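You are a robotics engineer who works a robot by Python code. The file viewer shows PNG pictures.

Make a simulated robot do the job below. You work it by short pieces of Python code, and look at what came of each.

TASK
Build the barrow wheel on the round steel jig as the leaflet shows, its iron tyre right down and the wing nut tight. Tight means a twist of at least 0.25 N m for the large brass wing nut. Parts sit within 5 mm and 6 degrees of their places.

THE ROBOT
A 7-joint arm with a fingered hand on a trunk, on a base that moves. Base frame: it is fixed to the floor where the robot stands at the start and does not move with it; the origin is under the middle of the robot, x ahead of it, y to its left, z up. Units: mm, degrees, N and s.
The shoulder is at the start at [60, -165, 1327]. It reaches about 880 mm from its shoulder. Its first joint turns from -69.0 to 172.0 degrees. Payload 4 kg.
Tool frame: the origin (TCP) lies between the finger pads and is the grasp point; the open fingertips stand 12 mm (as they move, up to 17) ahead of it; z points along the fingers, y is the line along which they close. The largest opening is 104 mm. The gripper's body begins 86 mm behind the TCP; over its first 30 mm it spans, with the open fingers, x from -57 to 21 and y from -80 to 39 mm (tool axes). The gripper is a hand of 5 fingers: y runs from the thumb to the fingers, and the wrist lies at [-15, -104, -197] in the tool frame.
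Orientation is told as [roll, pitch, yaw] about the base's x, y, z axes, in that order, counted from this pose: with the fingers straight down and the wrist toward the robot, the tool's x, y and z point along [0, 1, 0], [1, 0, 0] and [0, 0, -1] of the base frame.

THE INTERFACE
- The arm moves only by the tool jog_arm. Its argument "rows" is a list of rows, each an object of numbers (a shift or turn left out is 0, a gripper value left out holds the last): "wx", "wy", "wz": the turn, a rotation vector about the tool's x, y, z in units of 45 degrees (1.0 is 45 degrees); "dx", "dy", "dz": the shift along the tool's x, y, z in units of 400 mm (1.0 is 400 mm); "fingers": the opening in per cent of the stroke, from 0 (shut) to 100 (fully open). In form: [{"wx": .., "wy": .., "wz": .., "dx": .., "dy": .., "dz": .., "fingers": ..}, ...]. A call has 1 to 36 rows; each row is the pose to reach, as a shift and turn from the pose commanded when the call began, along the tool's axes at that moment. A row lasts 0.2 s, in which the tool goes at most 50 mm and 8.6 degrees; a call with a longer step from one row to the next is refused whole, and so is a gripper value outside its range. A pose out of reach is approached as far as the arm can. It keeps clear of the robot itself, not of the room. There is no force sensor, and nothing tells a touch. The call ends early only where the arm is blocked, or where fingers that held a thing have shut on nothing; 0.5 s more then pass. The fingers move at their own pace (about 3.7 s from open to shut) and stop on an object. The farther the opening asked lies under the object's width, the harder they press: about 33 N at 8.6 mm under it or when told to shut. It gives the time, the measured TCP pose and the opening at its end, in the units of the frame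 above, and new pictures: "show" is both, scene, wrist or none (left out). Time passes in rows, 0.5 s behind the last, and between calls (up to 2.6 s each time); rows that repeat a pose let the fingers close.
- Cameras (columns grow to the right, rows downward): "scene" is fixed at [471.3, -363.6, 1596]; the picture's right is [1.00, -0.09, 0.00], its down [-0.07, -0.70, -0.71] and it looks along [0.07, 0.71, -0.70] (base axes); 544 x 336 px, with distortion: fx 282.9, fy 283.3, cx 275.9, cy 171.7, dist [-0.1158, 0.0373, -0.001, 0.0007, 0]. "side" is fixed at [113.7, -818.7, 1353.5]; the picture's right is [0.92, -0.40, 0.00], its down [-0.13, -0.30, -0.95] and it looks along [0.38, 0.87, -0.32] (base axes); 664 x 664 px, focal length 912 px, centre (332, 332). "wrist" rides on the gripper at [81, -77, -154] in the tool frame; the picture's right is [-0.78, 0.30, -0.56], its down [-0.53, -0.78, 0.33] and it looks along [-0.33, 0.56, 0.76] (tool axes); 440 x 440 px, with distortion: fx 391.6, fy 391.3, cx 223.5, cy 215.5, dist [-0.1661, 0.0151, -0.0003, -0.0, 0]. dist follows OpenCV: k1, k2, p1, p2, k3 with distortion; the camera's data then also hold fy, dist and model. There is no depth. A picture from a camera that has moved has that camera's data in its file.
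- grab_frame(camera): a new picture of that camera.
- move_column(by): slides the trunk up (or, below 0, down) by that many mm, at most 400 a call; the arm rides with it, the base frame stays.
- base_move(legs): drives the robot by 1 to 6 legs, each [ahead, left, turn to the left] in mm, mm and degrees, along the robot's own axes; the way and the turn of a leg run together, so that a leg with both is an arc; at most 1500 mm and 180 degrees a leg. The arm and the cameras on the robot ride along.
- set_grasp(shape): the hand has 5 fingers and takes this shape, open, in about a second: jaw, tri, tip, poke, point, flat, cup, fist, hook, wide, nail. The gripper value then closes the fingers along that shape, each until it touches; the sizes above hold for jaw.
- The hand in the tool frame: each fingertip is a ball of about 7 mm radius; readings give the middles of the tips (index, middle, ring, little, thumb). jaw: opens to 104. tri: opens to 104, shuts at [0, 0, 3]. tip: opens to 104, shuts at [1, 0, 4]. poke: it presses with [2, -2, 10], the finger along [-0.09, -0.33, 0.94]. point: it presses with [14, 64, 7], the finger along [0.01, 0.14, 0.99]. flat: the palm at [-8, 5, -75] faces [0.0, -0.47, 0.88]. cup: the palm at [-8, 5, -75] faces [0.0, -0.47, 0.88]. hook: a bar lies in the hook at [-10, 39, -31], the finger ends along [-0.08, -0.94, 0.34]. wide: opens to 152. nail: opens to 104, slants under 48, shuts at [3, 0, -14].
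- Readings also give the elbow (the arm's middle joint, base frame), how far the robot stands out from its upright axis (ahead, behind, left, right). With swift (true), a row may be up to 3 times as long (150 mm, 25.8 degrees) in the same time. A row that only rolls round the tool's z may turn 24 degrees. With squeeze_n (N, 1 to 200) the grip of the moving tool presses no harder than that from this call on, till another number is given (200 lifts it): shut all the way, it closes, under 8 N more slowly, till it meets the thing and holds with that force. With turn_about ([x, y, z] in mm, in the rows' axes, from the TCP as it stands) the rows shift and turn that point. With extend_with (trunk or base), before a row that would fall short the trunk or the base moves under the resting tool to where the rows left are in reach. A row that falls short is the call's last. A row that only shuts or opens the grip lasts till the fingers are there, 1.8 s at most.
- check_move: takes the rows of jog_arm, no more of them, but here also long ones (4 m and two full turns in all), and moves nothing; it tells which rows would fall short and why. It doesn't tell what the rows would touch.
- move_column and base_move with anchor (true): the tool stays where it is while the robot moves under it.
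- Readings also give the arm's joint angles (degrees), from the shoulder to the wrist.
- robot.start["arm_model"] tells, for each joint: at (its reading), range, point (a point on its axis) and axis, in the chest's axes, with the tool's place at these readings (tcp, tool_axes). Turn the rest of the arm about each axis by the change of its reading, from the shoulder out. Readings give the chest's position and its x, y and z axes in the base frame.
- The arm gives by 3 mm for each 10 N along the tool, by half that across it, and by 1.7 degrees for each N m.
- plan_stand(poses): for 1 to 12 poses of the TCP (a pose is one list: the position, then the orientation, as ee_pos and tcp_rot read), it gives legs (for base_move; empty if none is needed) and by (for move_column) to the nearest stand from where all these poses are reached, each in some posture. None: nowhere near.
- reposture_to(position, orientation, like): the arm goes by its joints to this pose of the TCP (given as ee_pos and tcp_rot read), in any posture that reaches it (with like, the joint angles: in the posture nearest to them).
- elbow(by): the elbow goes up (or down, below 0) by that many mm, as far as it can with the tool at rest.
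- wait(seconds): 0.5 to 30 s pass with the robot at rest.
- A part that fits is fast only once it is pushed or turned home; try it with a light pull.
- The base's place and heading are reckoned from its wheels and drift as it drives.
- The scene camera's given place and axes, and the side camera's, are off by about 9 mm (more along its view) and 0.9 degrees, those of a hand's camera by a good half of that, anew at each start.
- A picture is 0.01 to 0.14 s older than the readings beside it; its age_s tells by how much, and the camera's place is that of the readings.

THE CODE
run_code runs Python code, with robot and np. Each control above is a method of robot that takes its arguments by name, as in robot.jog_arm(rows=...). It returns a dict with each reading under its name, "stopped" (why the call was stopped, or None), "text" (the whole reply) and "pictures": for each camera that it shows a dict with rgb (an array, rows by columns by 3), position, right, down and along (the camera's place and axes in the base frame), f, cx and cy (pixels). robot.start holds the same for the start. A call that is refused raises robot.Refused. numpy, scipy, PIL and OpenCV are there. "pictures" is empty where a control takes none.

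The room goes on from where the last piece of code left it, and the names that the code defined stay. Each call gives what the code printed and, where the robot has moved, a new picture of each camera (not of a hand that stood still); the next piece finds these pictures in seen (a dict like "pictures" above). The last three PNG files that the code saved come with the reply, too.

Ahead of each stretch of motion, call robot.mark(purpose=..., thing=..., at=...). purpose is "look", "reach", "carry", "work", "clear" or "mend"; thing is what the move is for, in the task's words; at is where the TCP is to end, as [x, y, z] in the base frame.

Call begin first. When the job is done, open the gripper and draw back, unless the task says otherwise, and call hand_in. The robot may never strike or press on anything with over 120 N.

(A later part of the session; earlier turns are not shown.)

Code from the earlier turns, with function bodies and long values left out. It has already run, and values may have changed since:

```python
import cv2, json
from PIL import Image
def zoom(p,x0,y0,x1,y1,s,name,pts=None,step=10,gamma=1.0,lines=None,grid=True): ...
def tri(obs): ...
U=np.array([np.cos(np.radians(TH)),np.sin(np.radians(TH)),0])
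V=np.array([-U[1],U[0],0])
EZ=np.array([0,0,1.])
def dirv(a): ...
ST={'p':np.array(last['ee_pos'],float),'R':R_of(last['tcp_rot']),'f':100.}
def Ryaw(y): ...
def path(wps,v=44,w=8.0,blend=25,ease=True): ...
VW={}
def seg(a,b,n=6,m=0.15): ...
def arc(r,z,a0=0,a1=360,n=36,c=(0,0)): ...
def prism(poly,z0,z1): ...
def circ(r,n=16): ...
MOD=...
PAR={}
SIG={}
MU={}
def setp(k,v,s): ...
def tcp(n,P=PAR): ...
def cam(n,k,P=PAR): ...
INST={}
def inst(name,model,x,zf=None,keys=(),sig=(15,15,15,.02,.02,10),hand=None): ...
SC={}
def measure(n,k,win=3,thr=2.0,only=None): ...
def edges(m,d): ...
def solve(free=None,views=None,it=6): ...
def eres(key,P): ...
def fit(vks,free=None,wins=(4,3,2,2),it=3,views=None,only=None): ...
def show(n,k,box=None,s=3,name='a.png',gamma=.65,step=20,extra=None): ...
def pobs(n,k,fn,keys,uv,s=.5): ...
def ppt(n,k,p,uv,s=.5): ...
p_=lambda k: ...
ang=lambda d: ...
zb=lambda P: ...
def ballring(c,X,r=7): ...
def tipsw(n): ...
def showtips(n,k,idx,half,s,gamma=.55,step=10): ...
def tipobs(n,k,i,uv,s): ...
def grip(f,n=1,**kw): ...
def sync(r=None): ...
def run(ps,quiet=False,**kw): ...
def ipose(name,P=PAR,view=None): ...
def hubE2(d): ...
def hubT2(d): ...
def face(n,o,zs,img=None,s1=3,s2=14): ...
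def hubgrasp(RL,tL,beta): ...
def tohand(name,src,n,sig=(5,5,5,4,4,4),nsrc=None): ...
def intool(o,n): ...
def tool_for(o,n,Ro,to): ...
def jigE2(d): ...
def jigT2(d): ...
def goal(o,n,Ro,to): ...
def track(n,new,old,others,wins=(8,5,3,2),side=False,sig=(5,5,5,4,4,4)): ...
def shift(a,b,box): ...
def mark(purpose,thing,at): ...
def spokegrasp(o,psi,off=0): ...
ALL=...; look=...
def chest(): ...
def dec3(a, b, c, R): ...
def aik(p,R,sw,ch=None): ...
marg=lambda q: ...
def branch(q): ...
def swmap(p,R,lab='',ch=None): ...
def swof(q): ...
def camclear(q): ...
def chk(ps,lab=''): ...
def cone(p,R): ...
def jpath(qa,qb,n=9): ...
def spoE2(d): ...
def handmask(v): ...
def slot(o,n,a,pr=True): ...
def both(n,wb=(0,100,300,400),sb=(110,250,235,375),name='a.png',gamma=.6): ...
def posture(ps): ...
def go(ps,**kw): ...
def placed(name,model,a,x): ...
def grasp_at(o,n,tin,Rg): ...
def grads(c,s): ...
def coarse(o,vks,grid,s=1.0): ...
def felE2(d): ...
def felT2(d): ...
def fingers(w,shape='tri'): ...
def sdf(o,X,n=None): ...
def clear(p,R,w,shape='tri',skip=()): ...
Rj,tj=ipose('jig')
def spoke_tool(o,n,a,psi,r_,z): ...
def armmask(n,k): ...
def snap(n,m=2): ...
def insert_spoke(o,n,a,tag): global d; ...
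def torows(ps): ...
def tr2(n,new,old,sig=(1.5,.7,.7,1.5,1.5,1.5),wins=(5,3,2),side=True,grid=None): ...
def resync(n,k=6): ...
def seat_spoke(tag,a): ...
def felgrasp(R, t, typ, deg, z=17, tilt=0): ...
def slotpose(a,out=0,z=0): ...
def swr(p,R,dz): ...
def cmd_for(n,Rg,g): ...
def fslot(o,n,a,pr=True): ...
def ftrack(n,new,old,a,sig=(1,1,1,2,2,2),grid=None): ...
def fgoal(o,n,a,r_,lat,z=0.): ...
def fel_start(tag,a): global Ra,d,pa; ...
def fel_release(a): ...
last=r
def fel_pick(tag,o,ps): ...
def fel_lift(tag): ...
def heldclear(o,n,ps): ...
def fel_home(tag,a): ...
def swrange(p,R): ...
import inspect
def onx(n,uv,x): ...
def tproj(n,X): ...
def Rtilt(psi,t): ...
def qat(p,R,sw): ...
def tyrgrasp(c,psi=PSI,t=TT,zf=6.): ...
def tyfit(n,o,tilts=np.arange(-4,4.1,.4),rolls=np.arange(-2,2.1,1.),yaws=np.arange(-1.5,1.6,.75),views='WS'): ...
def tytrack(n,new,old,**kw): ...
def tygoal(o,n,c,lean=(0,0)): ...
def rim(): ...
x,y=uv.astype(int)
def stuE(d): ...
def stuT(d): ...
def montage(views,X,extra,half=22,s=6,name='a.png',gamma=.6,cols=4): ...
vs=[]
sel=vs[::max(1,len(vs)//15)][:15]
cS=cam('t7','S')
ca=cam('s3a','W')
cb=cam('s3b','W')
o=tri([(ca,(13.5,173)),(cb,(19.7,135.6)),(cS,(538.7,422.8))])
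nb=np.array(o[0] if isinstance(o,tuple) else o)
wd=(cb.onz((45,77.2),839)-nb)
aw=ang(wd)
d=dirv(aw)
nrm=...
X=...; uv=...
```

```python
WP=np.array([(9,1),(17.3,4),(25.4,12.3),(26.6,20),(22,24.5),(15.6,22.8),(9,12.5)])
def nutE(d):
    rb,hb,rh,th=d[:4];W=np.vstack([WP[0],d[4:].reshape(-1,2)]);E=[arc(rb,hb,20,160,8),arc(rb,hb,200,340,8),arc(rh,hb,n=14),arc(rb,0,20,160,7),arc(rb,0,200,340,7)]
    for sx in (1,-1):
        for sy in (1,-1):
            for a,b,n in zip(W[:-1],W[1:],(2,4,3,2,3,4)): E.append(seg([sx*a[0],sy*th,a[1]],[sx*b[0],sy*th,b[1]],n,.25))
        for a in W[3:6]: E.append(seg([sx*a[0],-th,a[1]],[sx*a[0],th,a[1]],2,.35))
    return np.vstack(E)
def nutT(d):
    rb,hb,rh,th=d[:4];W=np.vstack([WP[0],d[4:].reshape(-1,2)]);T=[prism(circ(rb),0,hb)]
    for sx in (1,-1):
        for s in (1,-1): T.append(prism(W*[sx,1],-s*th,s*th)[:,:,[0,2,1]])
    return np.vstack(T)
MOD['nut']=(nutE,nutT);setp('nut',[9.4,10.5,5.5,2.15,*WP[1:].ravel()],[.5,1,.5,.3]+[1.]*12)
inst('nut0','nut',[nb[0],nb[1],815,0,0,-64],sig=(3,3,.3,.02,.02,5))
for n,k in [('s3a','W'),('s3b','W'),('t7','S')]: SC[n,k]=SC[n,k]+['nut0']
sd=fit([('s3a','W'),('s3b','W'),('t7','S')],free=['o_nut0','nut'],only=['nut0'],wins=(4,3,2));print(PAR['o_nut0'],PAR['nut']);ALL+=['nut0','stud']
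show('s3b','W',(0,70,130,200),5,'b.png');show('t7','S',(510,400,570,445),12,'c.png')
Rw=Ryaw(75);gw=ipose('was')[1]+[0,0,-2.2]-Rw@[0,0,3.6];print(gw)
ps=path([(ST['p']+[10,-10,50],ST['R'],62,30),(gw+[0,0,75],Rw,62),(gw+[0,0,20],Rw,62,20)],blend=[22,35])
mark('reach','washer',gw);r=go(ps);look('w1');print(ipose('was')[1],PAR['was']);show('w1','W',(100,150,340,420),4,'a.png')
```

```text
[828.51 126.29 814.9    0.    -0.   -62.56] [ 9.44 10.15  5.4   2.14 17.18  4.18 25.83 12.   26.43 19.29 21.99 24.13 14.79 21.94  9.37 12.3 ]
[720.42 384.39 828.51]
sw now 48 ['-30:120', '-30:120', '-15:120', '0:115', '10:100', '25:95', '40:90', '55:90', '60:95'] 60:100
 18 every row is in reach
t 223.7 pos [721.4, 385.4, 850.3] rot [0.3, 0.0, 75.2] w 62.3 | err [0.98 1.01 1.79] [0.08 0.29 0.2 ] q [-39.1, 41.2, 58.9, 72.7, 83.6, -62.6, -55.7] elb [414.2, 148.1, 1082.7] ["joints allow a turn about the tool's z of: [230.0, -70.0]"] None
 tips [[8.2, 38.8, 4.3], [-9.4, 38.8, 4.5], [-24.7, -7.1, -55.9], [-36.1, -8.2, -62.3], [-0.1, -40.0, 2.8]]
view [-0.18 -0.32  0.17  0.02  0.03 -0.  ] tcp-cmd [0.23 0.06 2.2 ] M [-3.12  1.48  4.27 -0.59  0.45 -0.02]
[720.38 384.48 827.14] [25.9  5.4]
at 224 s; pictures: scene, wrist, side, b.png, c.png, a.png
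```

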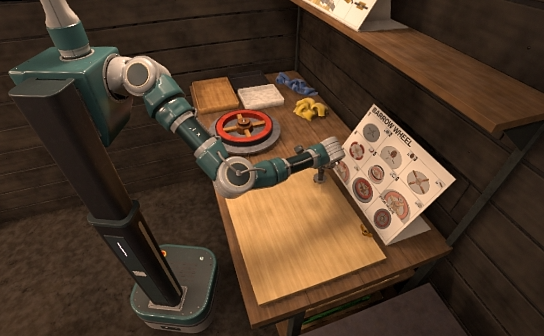

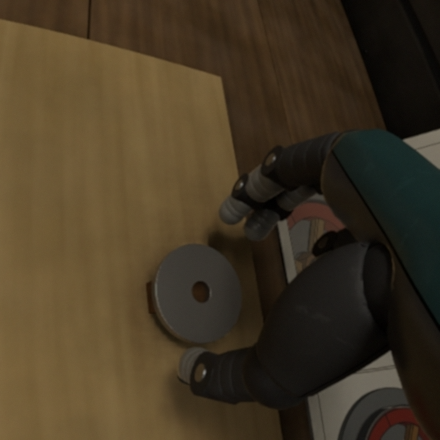

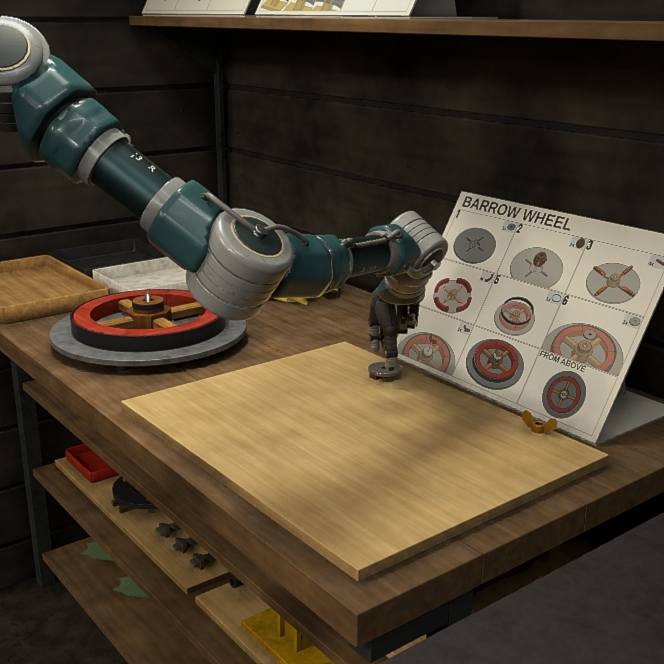

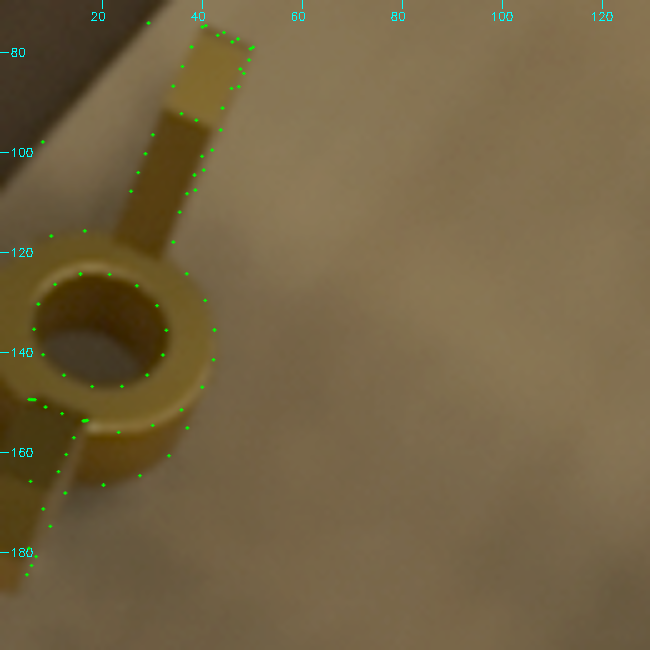

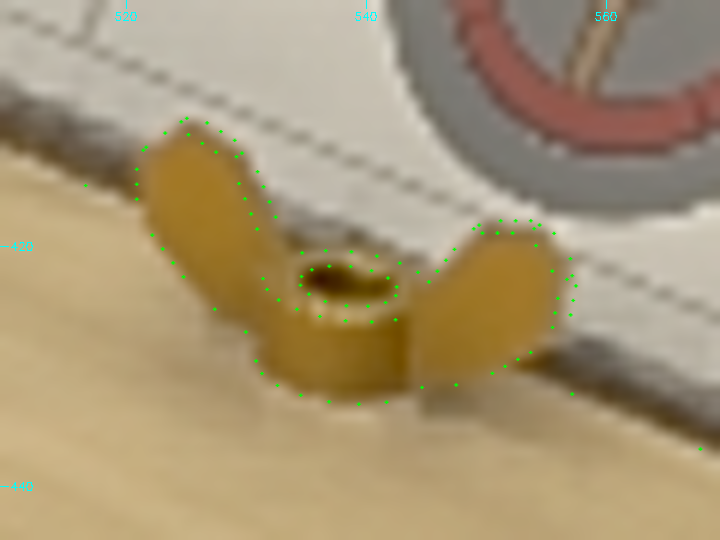

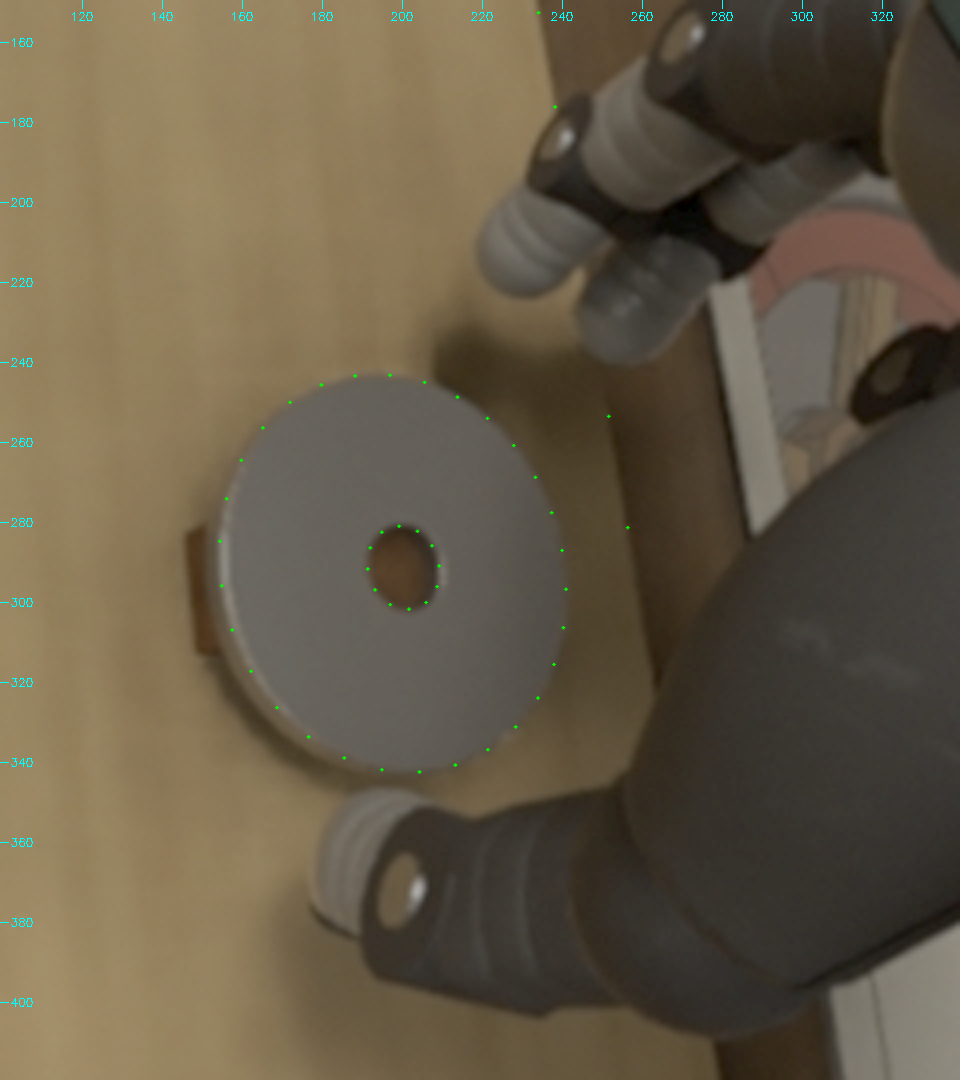

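```python
gw=ipose('was')[1]+[0,0,-2.6]-Rw@[0,0,3.6]
Rg,g=cmd_for('w1',Rw,gw);print(gw,g)
r=run(path([(g,Rg,62,10)])+[(g,Rg,0)],squeeze_n=9);ALL.remove('was')
tr2('w2','waH','was',sig=(1.5,1.5,1,2,2,.01));R_,t_=ipose('waH',PAR,'w2');print(t_-ipose('was')[1],R_[:,2],tcp('w2')[1])
show('w2','W',(100,150,340,420),4,'a.png');show('w2','S',(350,330,420,395),12,'b.png')
```

```text
[720.38 384.48 828.14] [720.2  384.43 826.38]
t 226.4 pos [719.8, 383.8, 828.3] rot [-0.2, 0.0, 74.7] w 43.6 | err [-0.4  -0.63  1.92] [ 0.01  0.14 -0.14] q [-37.8, 40.6, 56.2, 70.4, 84.0, -59.6, -57.8] elb [411.5, 151.0, 1079.6] ["joints allow a turn about the tool's z of: [220.0, -70.0]"] None
 tips [[9.1, 28.5, 3.6], [-8.5, 28.7, 4.2], [-25.0, -6.5, -60.9], [-35.8, -6.1, -67.3], [0.0, -29.7, 2.7]]
in tool [-0.02  0.1   1.34] turned [-0.39 -0.75 -0.  ] sd [0.26 0.23 0.45 0.67 0.72 0.01] view [ 0.41  0.13  0.32  0.01 -0.02 -0.01] tcp-cmd [-0.64 -0.2   2.02]
[-0.78 -0.16 -0.08] [-0.01 -0.01  1.  ] [719.55 384.24 828.4 ]
at 226 s; pictures: scene, wrist, side, a.png, b.png
```

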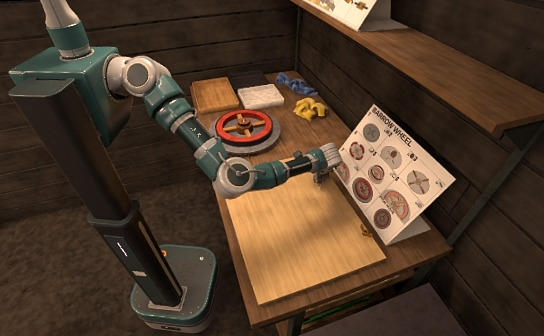

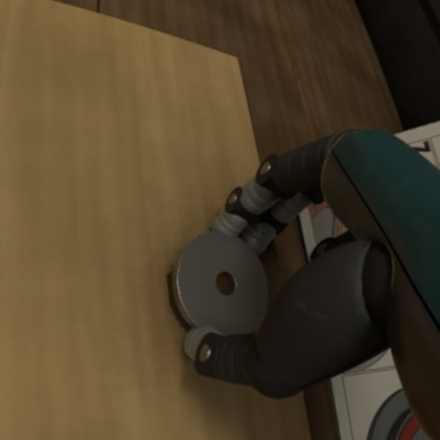

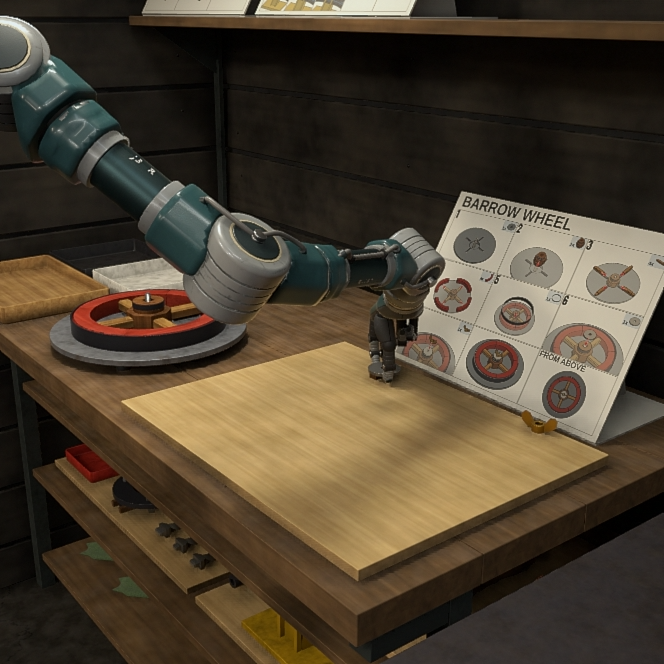

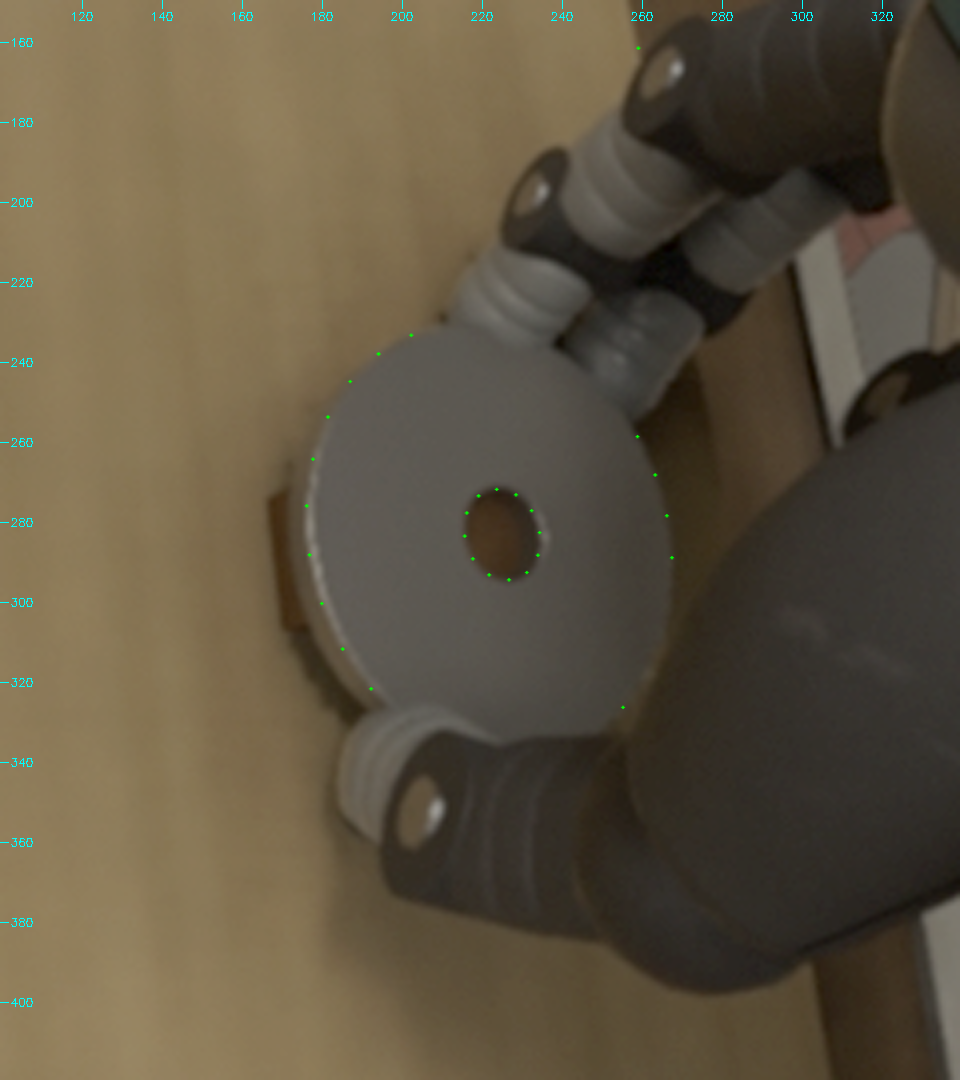

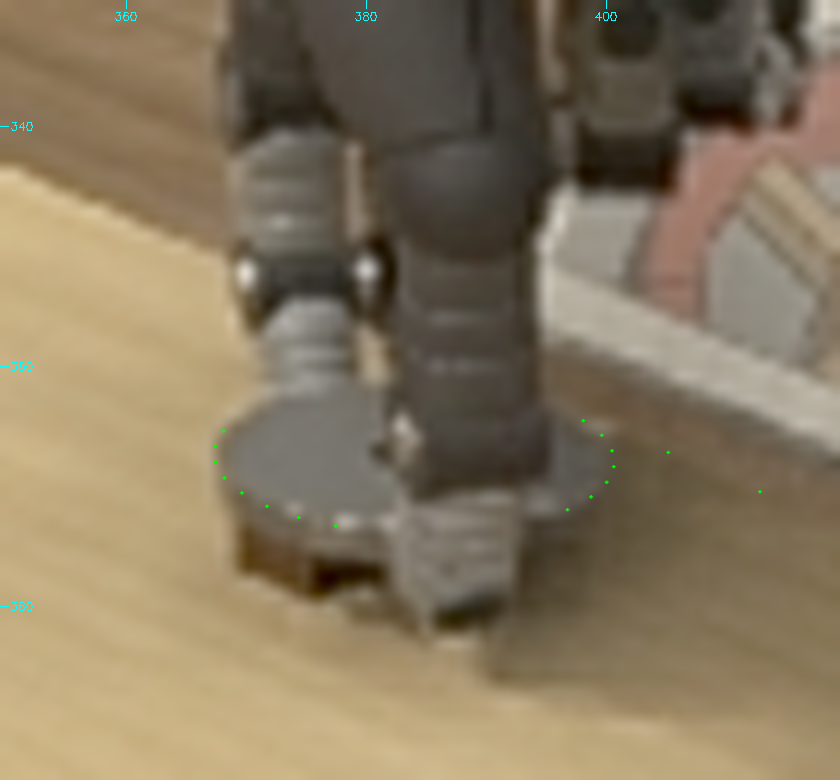

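```python
ts=ipose('stud')[1];print(ts,swof(last['joint angles']))
def elbclear(p,R,sw,X):
    q,E=aik(p,R,sw);d=(X-cS.t);d/=np.linalg.norm(d);W=p+R@[-15,-104,-197]
    return int(min(np.linalg.norm(np.cross(E*(1-s)+W*s-cS.t,d)) for s in np.linspace(0,1,6)))
for y in range(-90,181,15): print(y,swrange(ts+[0,0,12],Ryaw(y)),[elbclear(ts+[0,0,12],Ryaw(y),sw,ts) for sw in(30,45,60,75)],qat(ts+[0,0,12],Ryaw(y),55))
```

```text
[422.8  722.64 886.15] 62.846595987487085
-90 None [97, 121, 158, 200] [  46.   36.  -40.   59.   51. -125.  180.]
-75 None [86, 111, 152, 197] [  44.   36.  -40.   64.   43. -125.  167.]
-60 -30:-30/80:120 [72, 99, 144, 192] [  42.   36.  -40.   70.   35. -125.  154.]
-45 -30:-15/80:120 [57, 86, 137, 186] [  39.   37.  -40.   77.   28. -122.  141.]
-30 -30:5/70:120 [40, 75, 131, 181] [  35.   39.  -39.   83.   21. -119.  128.]
-15 -30:120 [24, 67, 127, 175] [  30.   41.  -36.   90.   16. -113.  116.]
0 -30:120 [9, 62, 122, 168] [  25.   42.  -33.   96.   12. -106.  103.]
15 -30:120 [5, 62, 118, 163] [ 19.  44. -28. 100.  10. -98.  90.]
30 -30:120 [16, 63, 117, 159] [ 13.  46. -22. 104.  11. -88.  76.]
45 -30:120 [16, 62, 117, 156] [  7.  46. -16. 106.  15. -78.  61.]
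60 -30:120 [13, 65, 120, 156] [  2.  47.  -9. 106.  22. -69.  43.]
75 -30:120 [18, 71, 124, 161] [ -1.  47.  -4. 104.  33. -62.  23.]
90 -10:120 [28, 76, 131, 169] [ -1.  47.  -0. 101.  47. -59.   1.]
105 10:120 [30, 81, 138, 180] [  1.  48.   1.  96.  61. -60. -21.]
120 35:120 [34, 88, 143, 191] [  4.  49.  -1.  91.  72. -65. -41.]
135 60:120 [42, 95, 149, 201] [ 10.  50.  -4.  84.  80. -72. -59.]
150 90:120 [53, 103, 154, 205] [ 17.  50.  -9.  78.  85. -81. -74.]
165 115:120 [66, 111, 159, 207] [ 24.  49. -15.  71.  87. -89. -88.]
180 None [78, 118, 163, 208] [  31.   47.  -21.   65.   87.  -97. -101.]
at 226 s; pictures: none, as the robot has not moved
```

```python
Rt=Ryaw(45);ph=ts+[0,0,4.5+7+1.3-2.5]
mark('carry','washer',tj+[0,0,57])
p0=ST['p'];ps=path([(p0+[0,0,14],ST['R'],0,10),(p0+[-15,18,95],Ryaw(72),0),(ph+[0,0,35],Rt,0),(ph,Rt,0,14)],blend=[5,40,20])
r=go(ps)
tr2('w3','waH2','waH',sig=(.5,.5,.5,2,2,.01));R_,t_=ipose('waH2',PAR,'w3');print(t_-ts,np.degrees(R_[:2,2]))
show('w3','W',(0,0,440,440),2,'a.png');show('w3','S',(110,255,190,325),12,'b.png')
```

```text
sw now 63 ['55:105', '55:100', '50:95', '40:85', '30:85', '15:85', '5:85', '-5:90', '-15:90', '-25:95', '-30:100', '-30:105', '-30:115', '-30:120', '-30:120', '-30:120', '-30:120'] -30:120
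 17 every row is in reach
t 230.8 pos [421.5, 721.6, 899.4] rot [-0.1, 0.3, 45.2] w 43.0 | err [-1.3  -1.04  2.95] [-0.28  0.14  0.2 ] q [3.4, 35.5, -4.8, 113.7, 8.5, -87.1, 50.7] elb [397.7, 333.1, 1005.2] ["joints allow a turn about the tool's z of: [190.0, -230.0]"] None
 tips [[9.1, 28.5, 3.6], [-8.5, 28.7, 4.2], [-25.2, -4.4, -65.2], [-36.8, -5.8, -70.4], [0.0, -29.7, 2.7]]
in tool [ 0.14 -0.21  1.53] turned [1.34 0.44 0.  ] sd [0.22 0.22 0.39 0.65 0.77 0.01] view [ 0.65 -0.85 -0.43  0.17  0.12 -0.04] tcp-cmd [-0.65 -2.46  2.16]
[-0.91 -2.52 10.92] [ 0.84 -0.88]
at 231 s; pictures: scene, wrist, side, a.png, b.png
```

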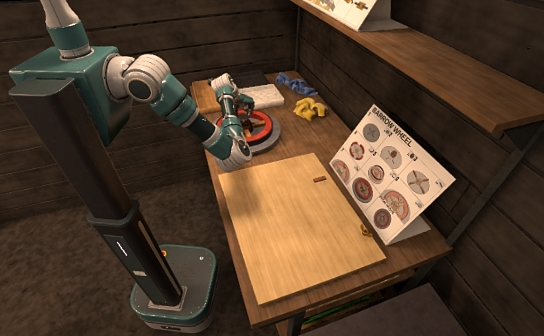

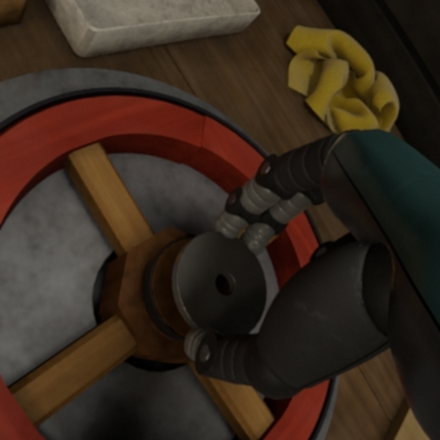

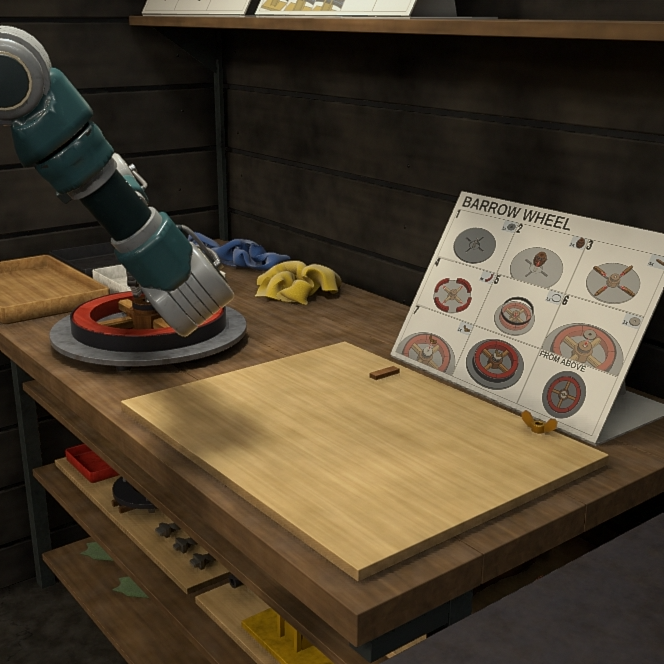

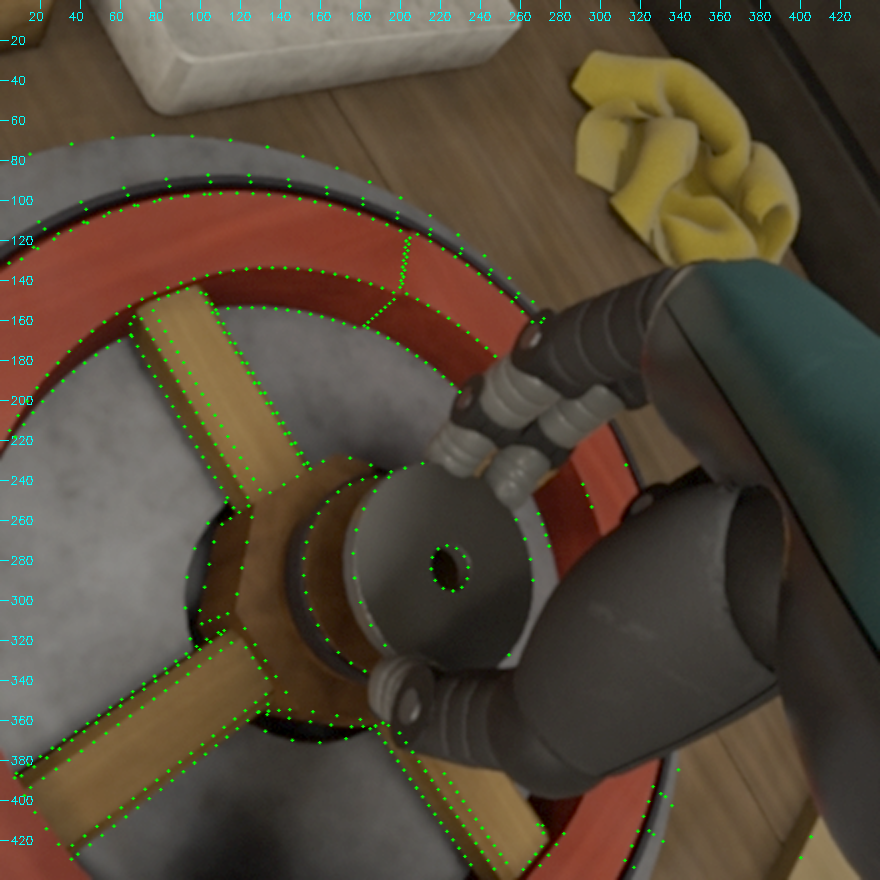

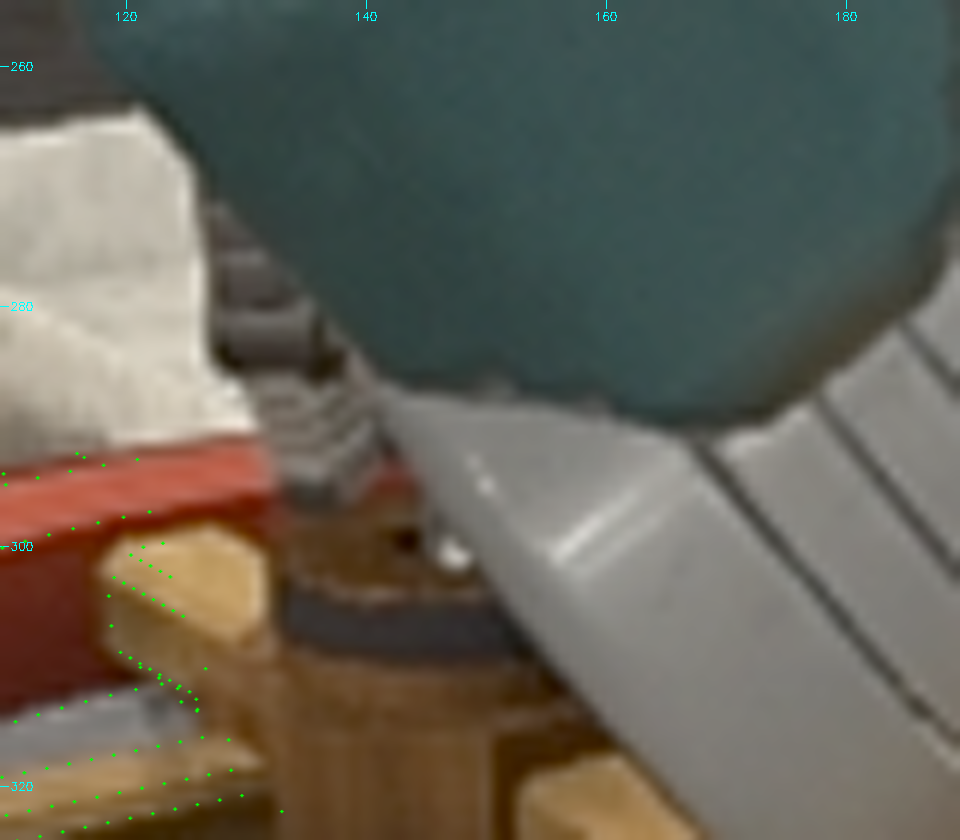

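```python
pa,Ra=tygoal('waH2','w3',ts+[0,0,5.0],(.3,-.3))
r=run(path([(pa,Ra,0,4)]))
tr2('w4','waH3','waH2',sig=(.3,.3,.3,1,1,.01),side=False);R_,t_=ipose('waH3',PAR,'w4');print(t_-ts,np.degrees(R_[:2,2]))
show('w4','W',(150,210,300,360),6,'a.png',extra=edges('stu',PAR['stu'])[:,:3]+ts);zoom(VW['w4']['W'],195,255,255,315,12,'b.png',gamma=.5)
```

```text
t 231.7 pos [424.4, 723.9, 894.2] rot [-1.0, 0.2, 44.8] w 43.0 | err [ 0.7  -1.28  3.67] [-0.27 -0.02 -0.2 ] q [4.2, 35.2, -5.6, 112.5, 7.5, -87.1, 50.7] elb [398.1, 336.1, 1002.7] ["joints allow a turn about the tool's z of: [190.0, -230.0]"] None
 tips [[9.1, 28.5, 3.6], [-8.5, 28.7, 4.2], [-25.2, -4.4, -65.2], [-36.8, -5.8, -70.4], [0.0, -29.7, 2.7]]
in tool [ 0.15 -0.23  1.5 ] turned [ 0.02 -0.08 -0.  ] sd [0.15 0.14 0.24 0.52 0.62 0.01] view [ 0.46 -1.   -0.19  0.16  0.15 -0.01] tcp-cmd [ 0.29 -2.14  3.65]
[0.92 0.32 6.52] [ 0.17 -0.41]
at 232 s; pictures: scene, wrist, side, a.png, b.png
```

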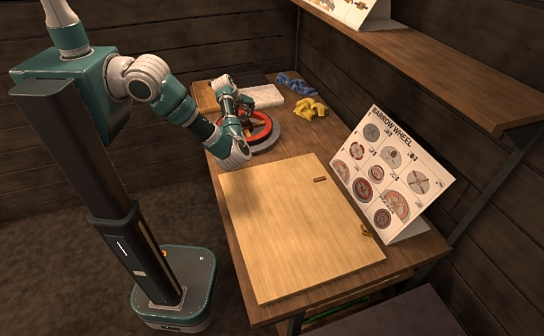

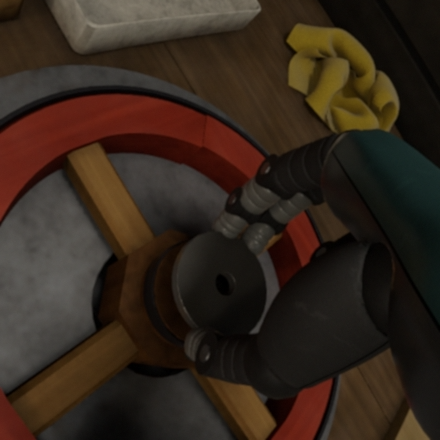

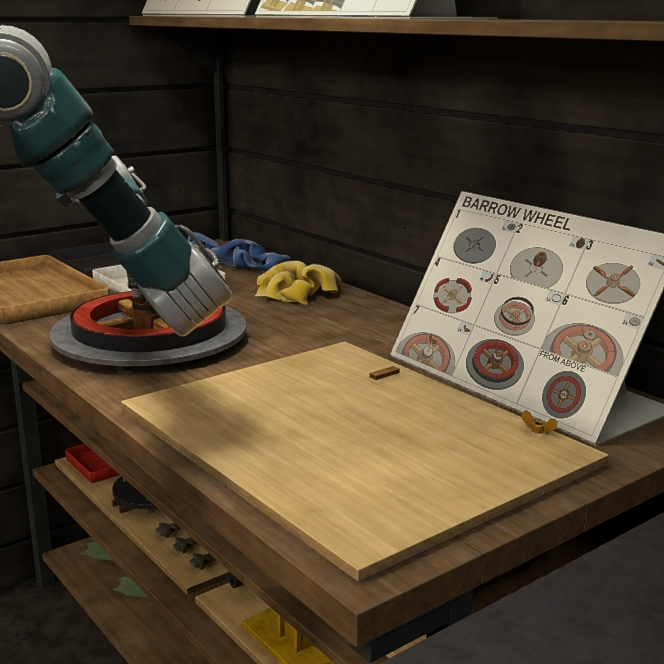

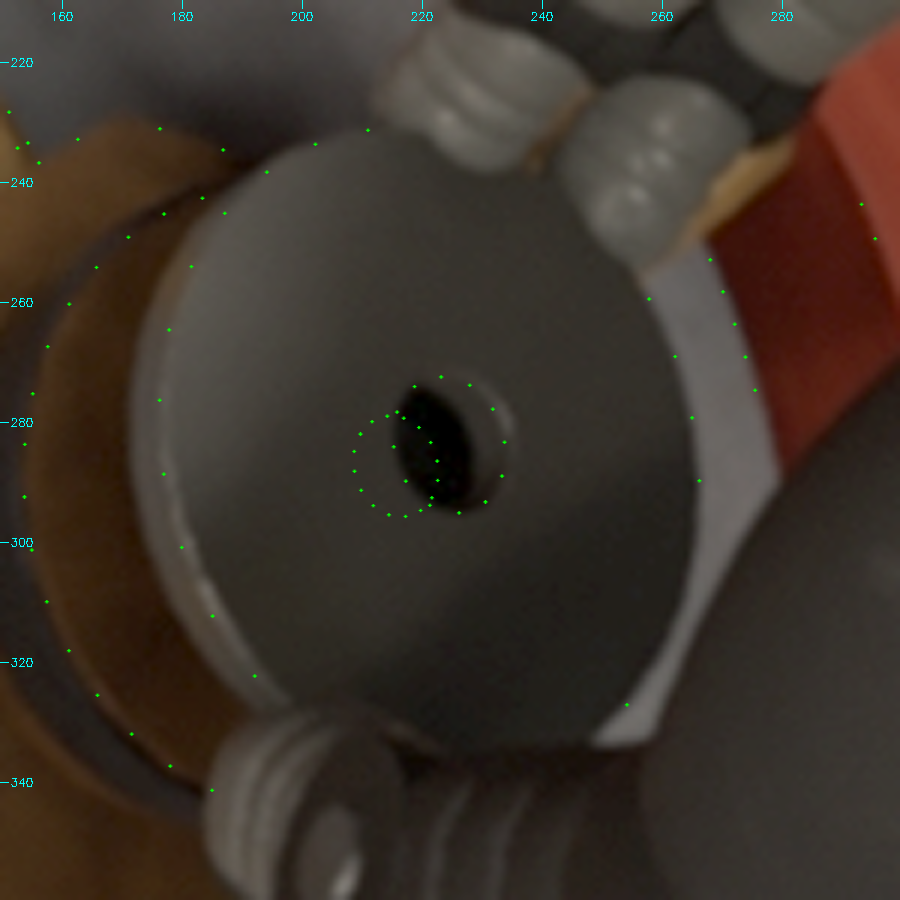

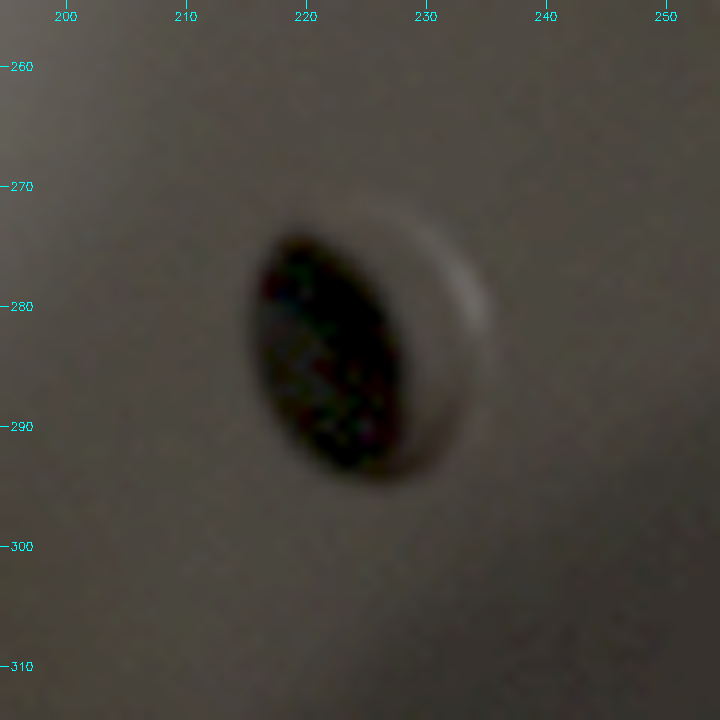

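```python
pa=ST['p']+[-.75,-.25,-5.5]
r=run(path([(pa+[0,0,4],Ra,0,2.5),(pa,Ra,0,2.5)],blend=0))
tr2('w5','waH4','waH3',sig=(.5,.5,1,3,3,.01),side=False);R_,t_=ipose('waH4',PAR,'w5');print(t_-ts,np.degrees(R_[:2,2]))
show('w5','W',(150,210,300,360),6,'a.png')
```

```text
t 232.6 pos [422.2, 723.7, 888.9] rot [-0.9, 0.0, 44.9] w 43.0 | err [-0.75 -1.23  3.87] [-0.06 -0.09 -0.1 ] q [3.8, 35.5, -6.3, 112.0, 7.4, -86.1, 51.7] elb [399.8, 333.9, 1005.3] ["joints allow a turn about the tool's z of: [190.0, -230.0]"] None
 tips [[9.1, 28.5, 3.6], [-8.5, 28.7, 4.2], [-25.2, -4.4, -65.2], [-36.8, -5.8, -70.4], [0.0, -29.7, 2.7]]
in tool [ 0.2  -0.27  1.3 ] turned [0.13 0.03 0.  ] sd [0.28 0.26 0.51 0.68 0.79 0.01] view [ 0.45 -0.64 -0.74  0.11  0.18 -0.06] tcp-cmd [-0.07 -2.08  3.18]
[-0.25  0.14  0.76] [ 0.33 -0.64]
at 233 s; pictures: scene, wrist, side, a.png
```

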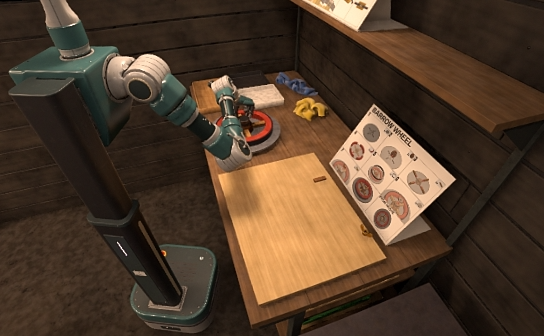

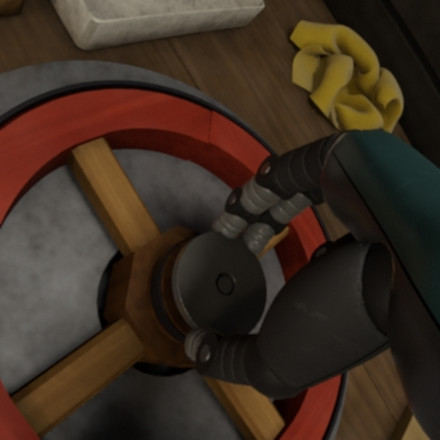

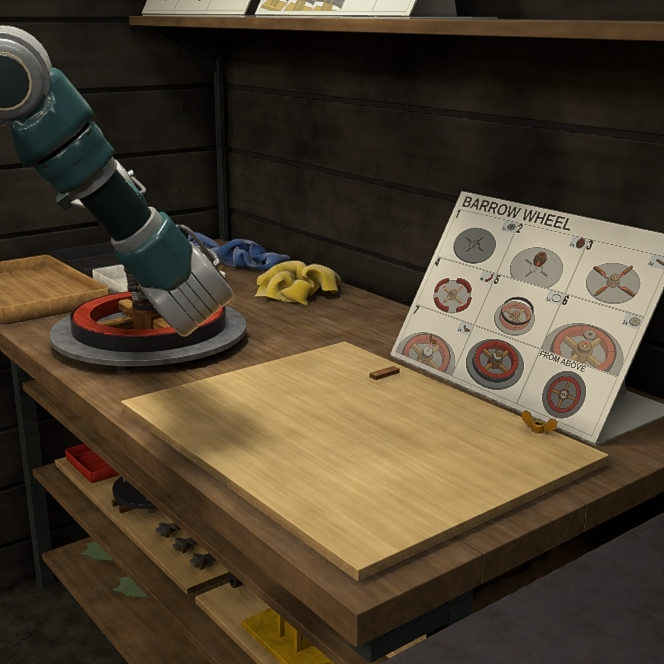

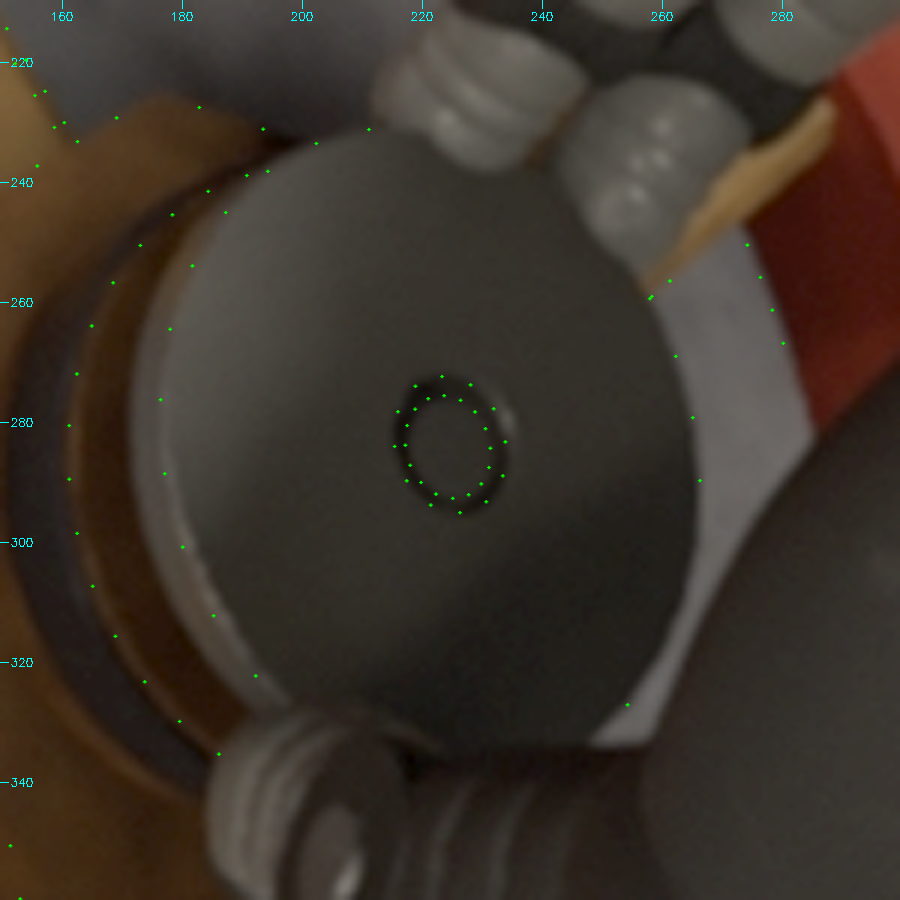

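```python
pa=ST['p']+[.1,0,-4.5]
r=run(path([(pa,Ra,0,3)])+[(pa,Ra,58)])
inst('waJ','was',[0,0,52.3,0,0,0],sig=(.6,.6,3,2,2,.01),keys=['o_jig']);INST['waJ']['par']='jig';ALL.append('waJ')
look('w6');print(PAR['o_waJ'],PAR['o_stud'],PAR['o_hubJ'],PAR['hub'],ipose('tyJ')[1]-ipose('jig')[1])
show('w6','W',(150,210,300,360),6,'a.png')
for n in ['f4a','hub0','s1a','f3a','f2a','f1a']: pass
zoom(VW['f4a']['W'],0,0,170,140,5,'b.png')
```

```text
t 234.5 pos [422.6, 725.2, 884.3] rot [-0.6, 0.1, 44.8] w 60.7 | err [-0.45  0.27  3.77] [ 0.08  0.19 -0.2 ] q [3.7, 35.3, -6.5, 111.4, 7.1, -85.4, 51.8] elb [396.9, 337.9, 1001.9] ["joints allow a turn about the tool's z of: [190.0, -230.0]"] None
 tips [[9.0, 37.0, 3.9], [-8.9, 37.0, 4.2], [-25.3, -7.8, -58.3], [-38.1, -8.1, -65.2], [0.4, -37.3, 3.0]]
view [ 0.03 -0.19 -0.53  0.03  0.05 -0.06] tcp-cmd [-0.19 -0.85  3.61] M [-3.06  1.48  4.27 -0.58  0.44 -0.02]
[-0.33  0.54 52.69  0.76 -0.06  0.  ] [ 0.1  -0.15 60.78 -0.    0.   -0.  ] [ 0.2   0.02 13.98  0.05 -0.25 -0.02] [33.82 26.74 15.95 35.96 13.84  8.56  8.24  6.22] [ 0.21 -0.45  0.81]
at 234 s; pictures: scene, wrist, side, a.png, b.png
```

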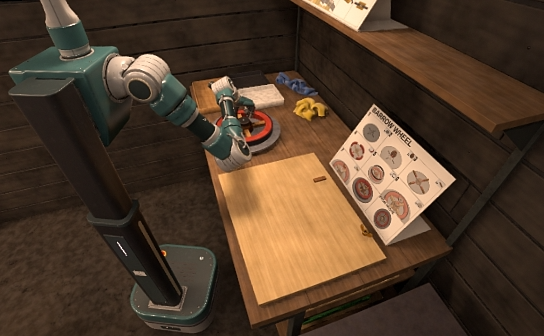

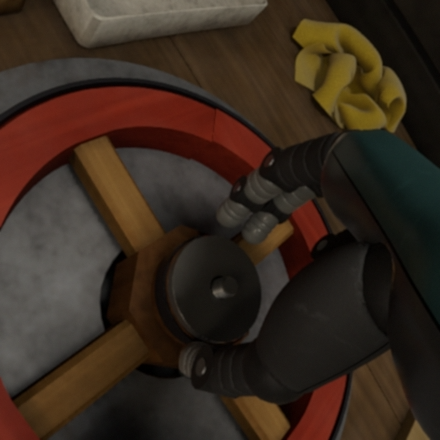

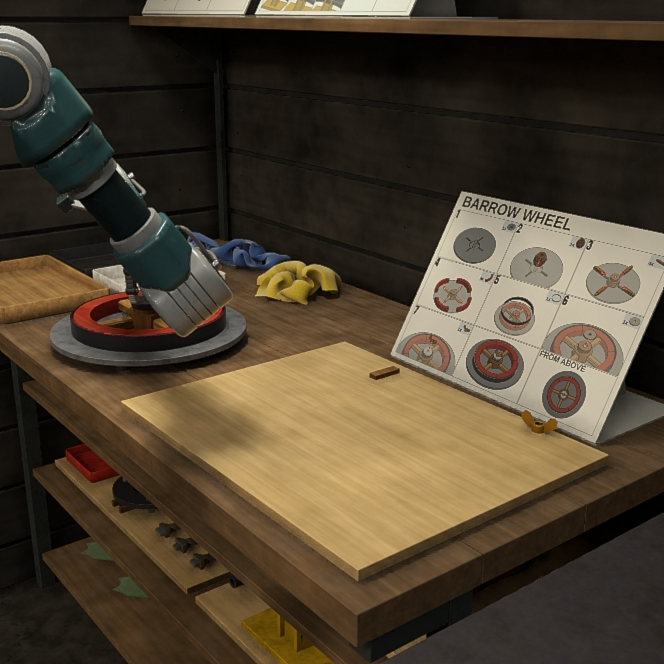

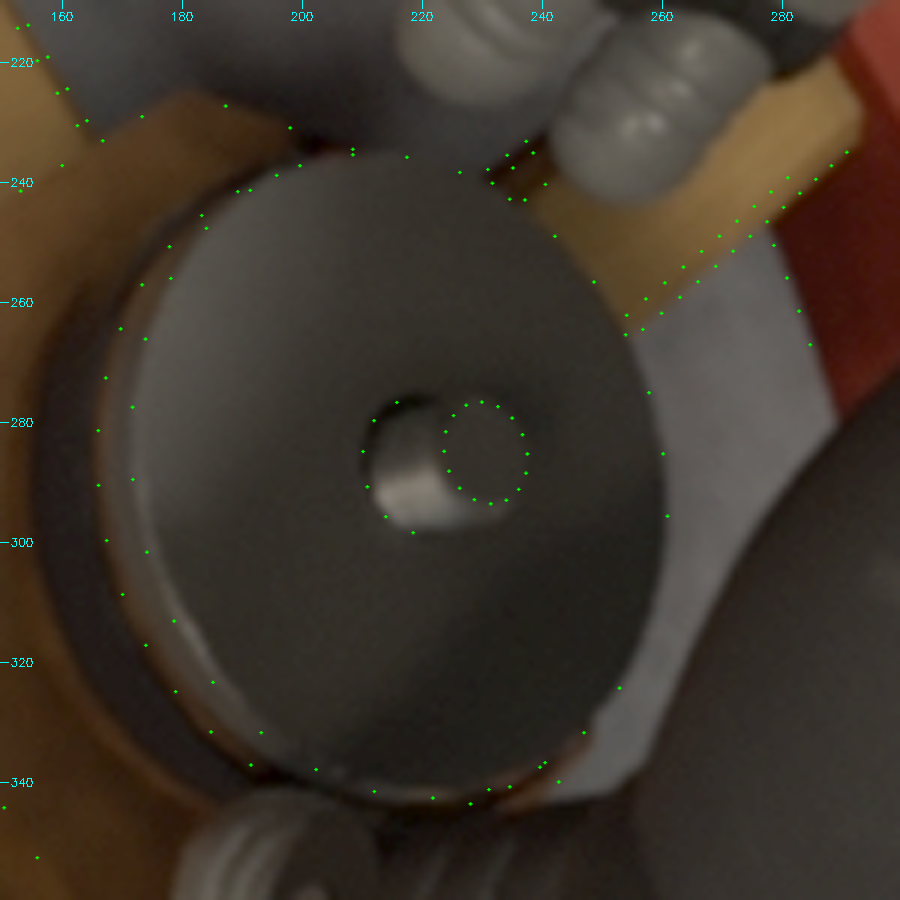

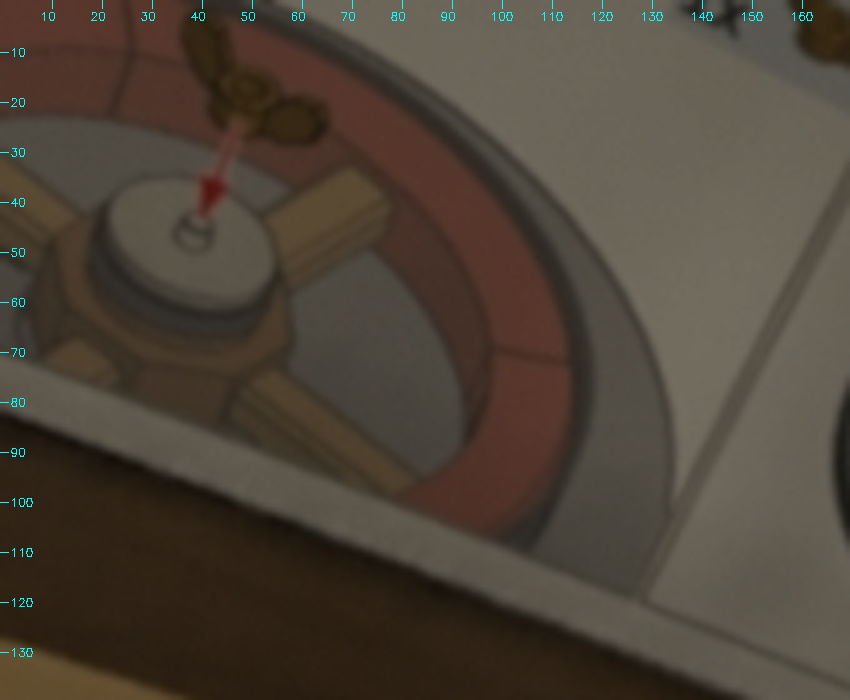

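```python
ts=ipose('stud')[1];Rn,tn=ipose('nut0');print(tn,tn@U,tn@V,last['chest position'])
for up in (60,100,130):
    print(up,[(y,swrange(ts+[0,0,10-up],Ryaw(y))) for y in range(-120,166,15)])
for y in (20,24,27.4): print(y,swrange(tn+[0,0,9],Ryaw(y)),qat(tn+[0,0,9],Ryaw(y),50),swrange(tn+[0,0,90],Ryaw(y)))
Rk=Ryaw(25);gn=np.array([tn[0],tn[1],826.2])-Rk@[0,.8,0]
ps=path([(ST['p']+[5,-5,42],Ryaw(44),58,28),(gn+[-25,15,85],Rk,34),(gn+[0,0,27],Rk,34,20)],blend=[20,35]);print(posture(ps),chk(ps+[(gn-[0,0,4],Rk,34)]))
c=cam('s3a','W');print([(c.onz(uv,815)@U,c.onz(uv,815)@V) for uv in[(0,143),(26,110)]])
print([(cS.onz(uv,807)@U,cS.onz(uv,807)@V) for uv in[(595,443),(391,354)]])
```

```text
[828.58 126.31 814.91] 833.0350182576361 -92.44202712312726 [32.5, 286.9, 1281.0]
60 [(-120, '50:120'), (-105, '60:120'), (-90, None), (-75, '-30:-25/65:75'), (-60, '-30:-10/60:120'), (-45, '-30:10/55:120'), (-30, '-30:120'), (-15, '-30:120'), (0, '-30:120'), (15, '-30:120'), (30, '-30:120'), (45, '-30:120'), (60, '-30:120'), (75, '-30:120'), (90, '-15:120'), (105, '10:120'), (120, '35:120'), (135, '60:120'), (150, '90:120'), (165, '110:120')]
100 [(-120, '20:120'), (-105, '-30:-10'), (-90, '-30:-5/35:45'), (-75, '-30:10/30:95/120:120'), (-60, '-30:120'), (-45, '-30:120'), (-30, '-30:120'), (-15, '-30:120'), (0, '-30:120'), (15, '-30:120'), (30, '-30:120'), (45, '-30:120'), (60, '-30:120'), (75, '-30:120'), (90, '-20:120'), (105, '10:120'), (120, '35:120'), (135, '60:120'), (150, '85:120'), (165, '105:120')]
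130 [(-120, '35:120'), (-105, '-30:5'), (-90, '-30:55'), (-75, '-30:120'), (-60, '-30:120'), (-45, '-30:120'), (-30, '-30:120'), (-15, '-30:120'), (0, '-30:120'), (15, '-30:120'), (30, '-30:120'), (45, '-30:120'), (60, '-30:120'), (75, '-30:120'), (90, '-20:120'), (105, '5:120'), (120, '35:120'), (135, '60:120'), (150, '85:120'), (165, '100:120')]
20 -30:120 [-39.  44.  82.  28.  76. -46. -51.] -20:85
24 -30:120 [-39.  46.  82.  24.  80. -48. -59.] -10:85
27.4 -30:120 [-39.  48.  82.  20.  84. -50. -66.] 0:85
sw now 42 ['-30:120', '-30:115', '-30:105', '-30:90', '-30:85', '-15:80', '-10:80', '-5:80', '0:80', '0:85', '-15:95'] -30:105
 23 every row is in reach
True True
[(np.float64(849.201469645772), np.float64(-107.47669537343081)), (np.float64(849.7673432487084), np.float64(-133.33061759609956))]
[(np.float64(876.8719294902246), np.float64(-153.95352850043633)), (np.float64(877.4379590751554), np.float64(263.42582917973033))]
at 234 s; pictures: scene, wrist, side
```

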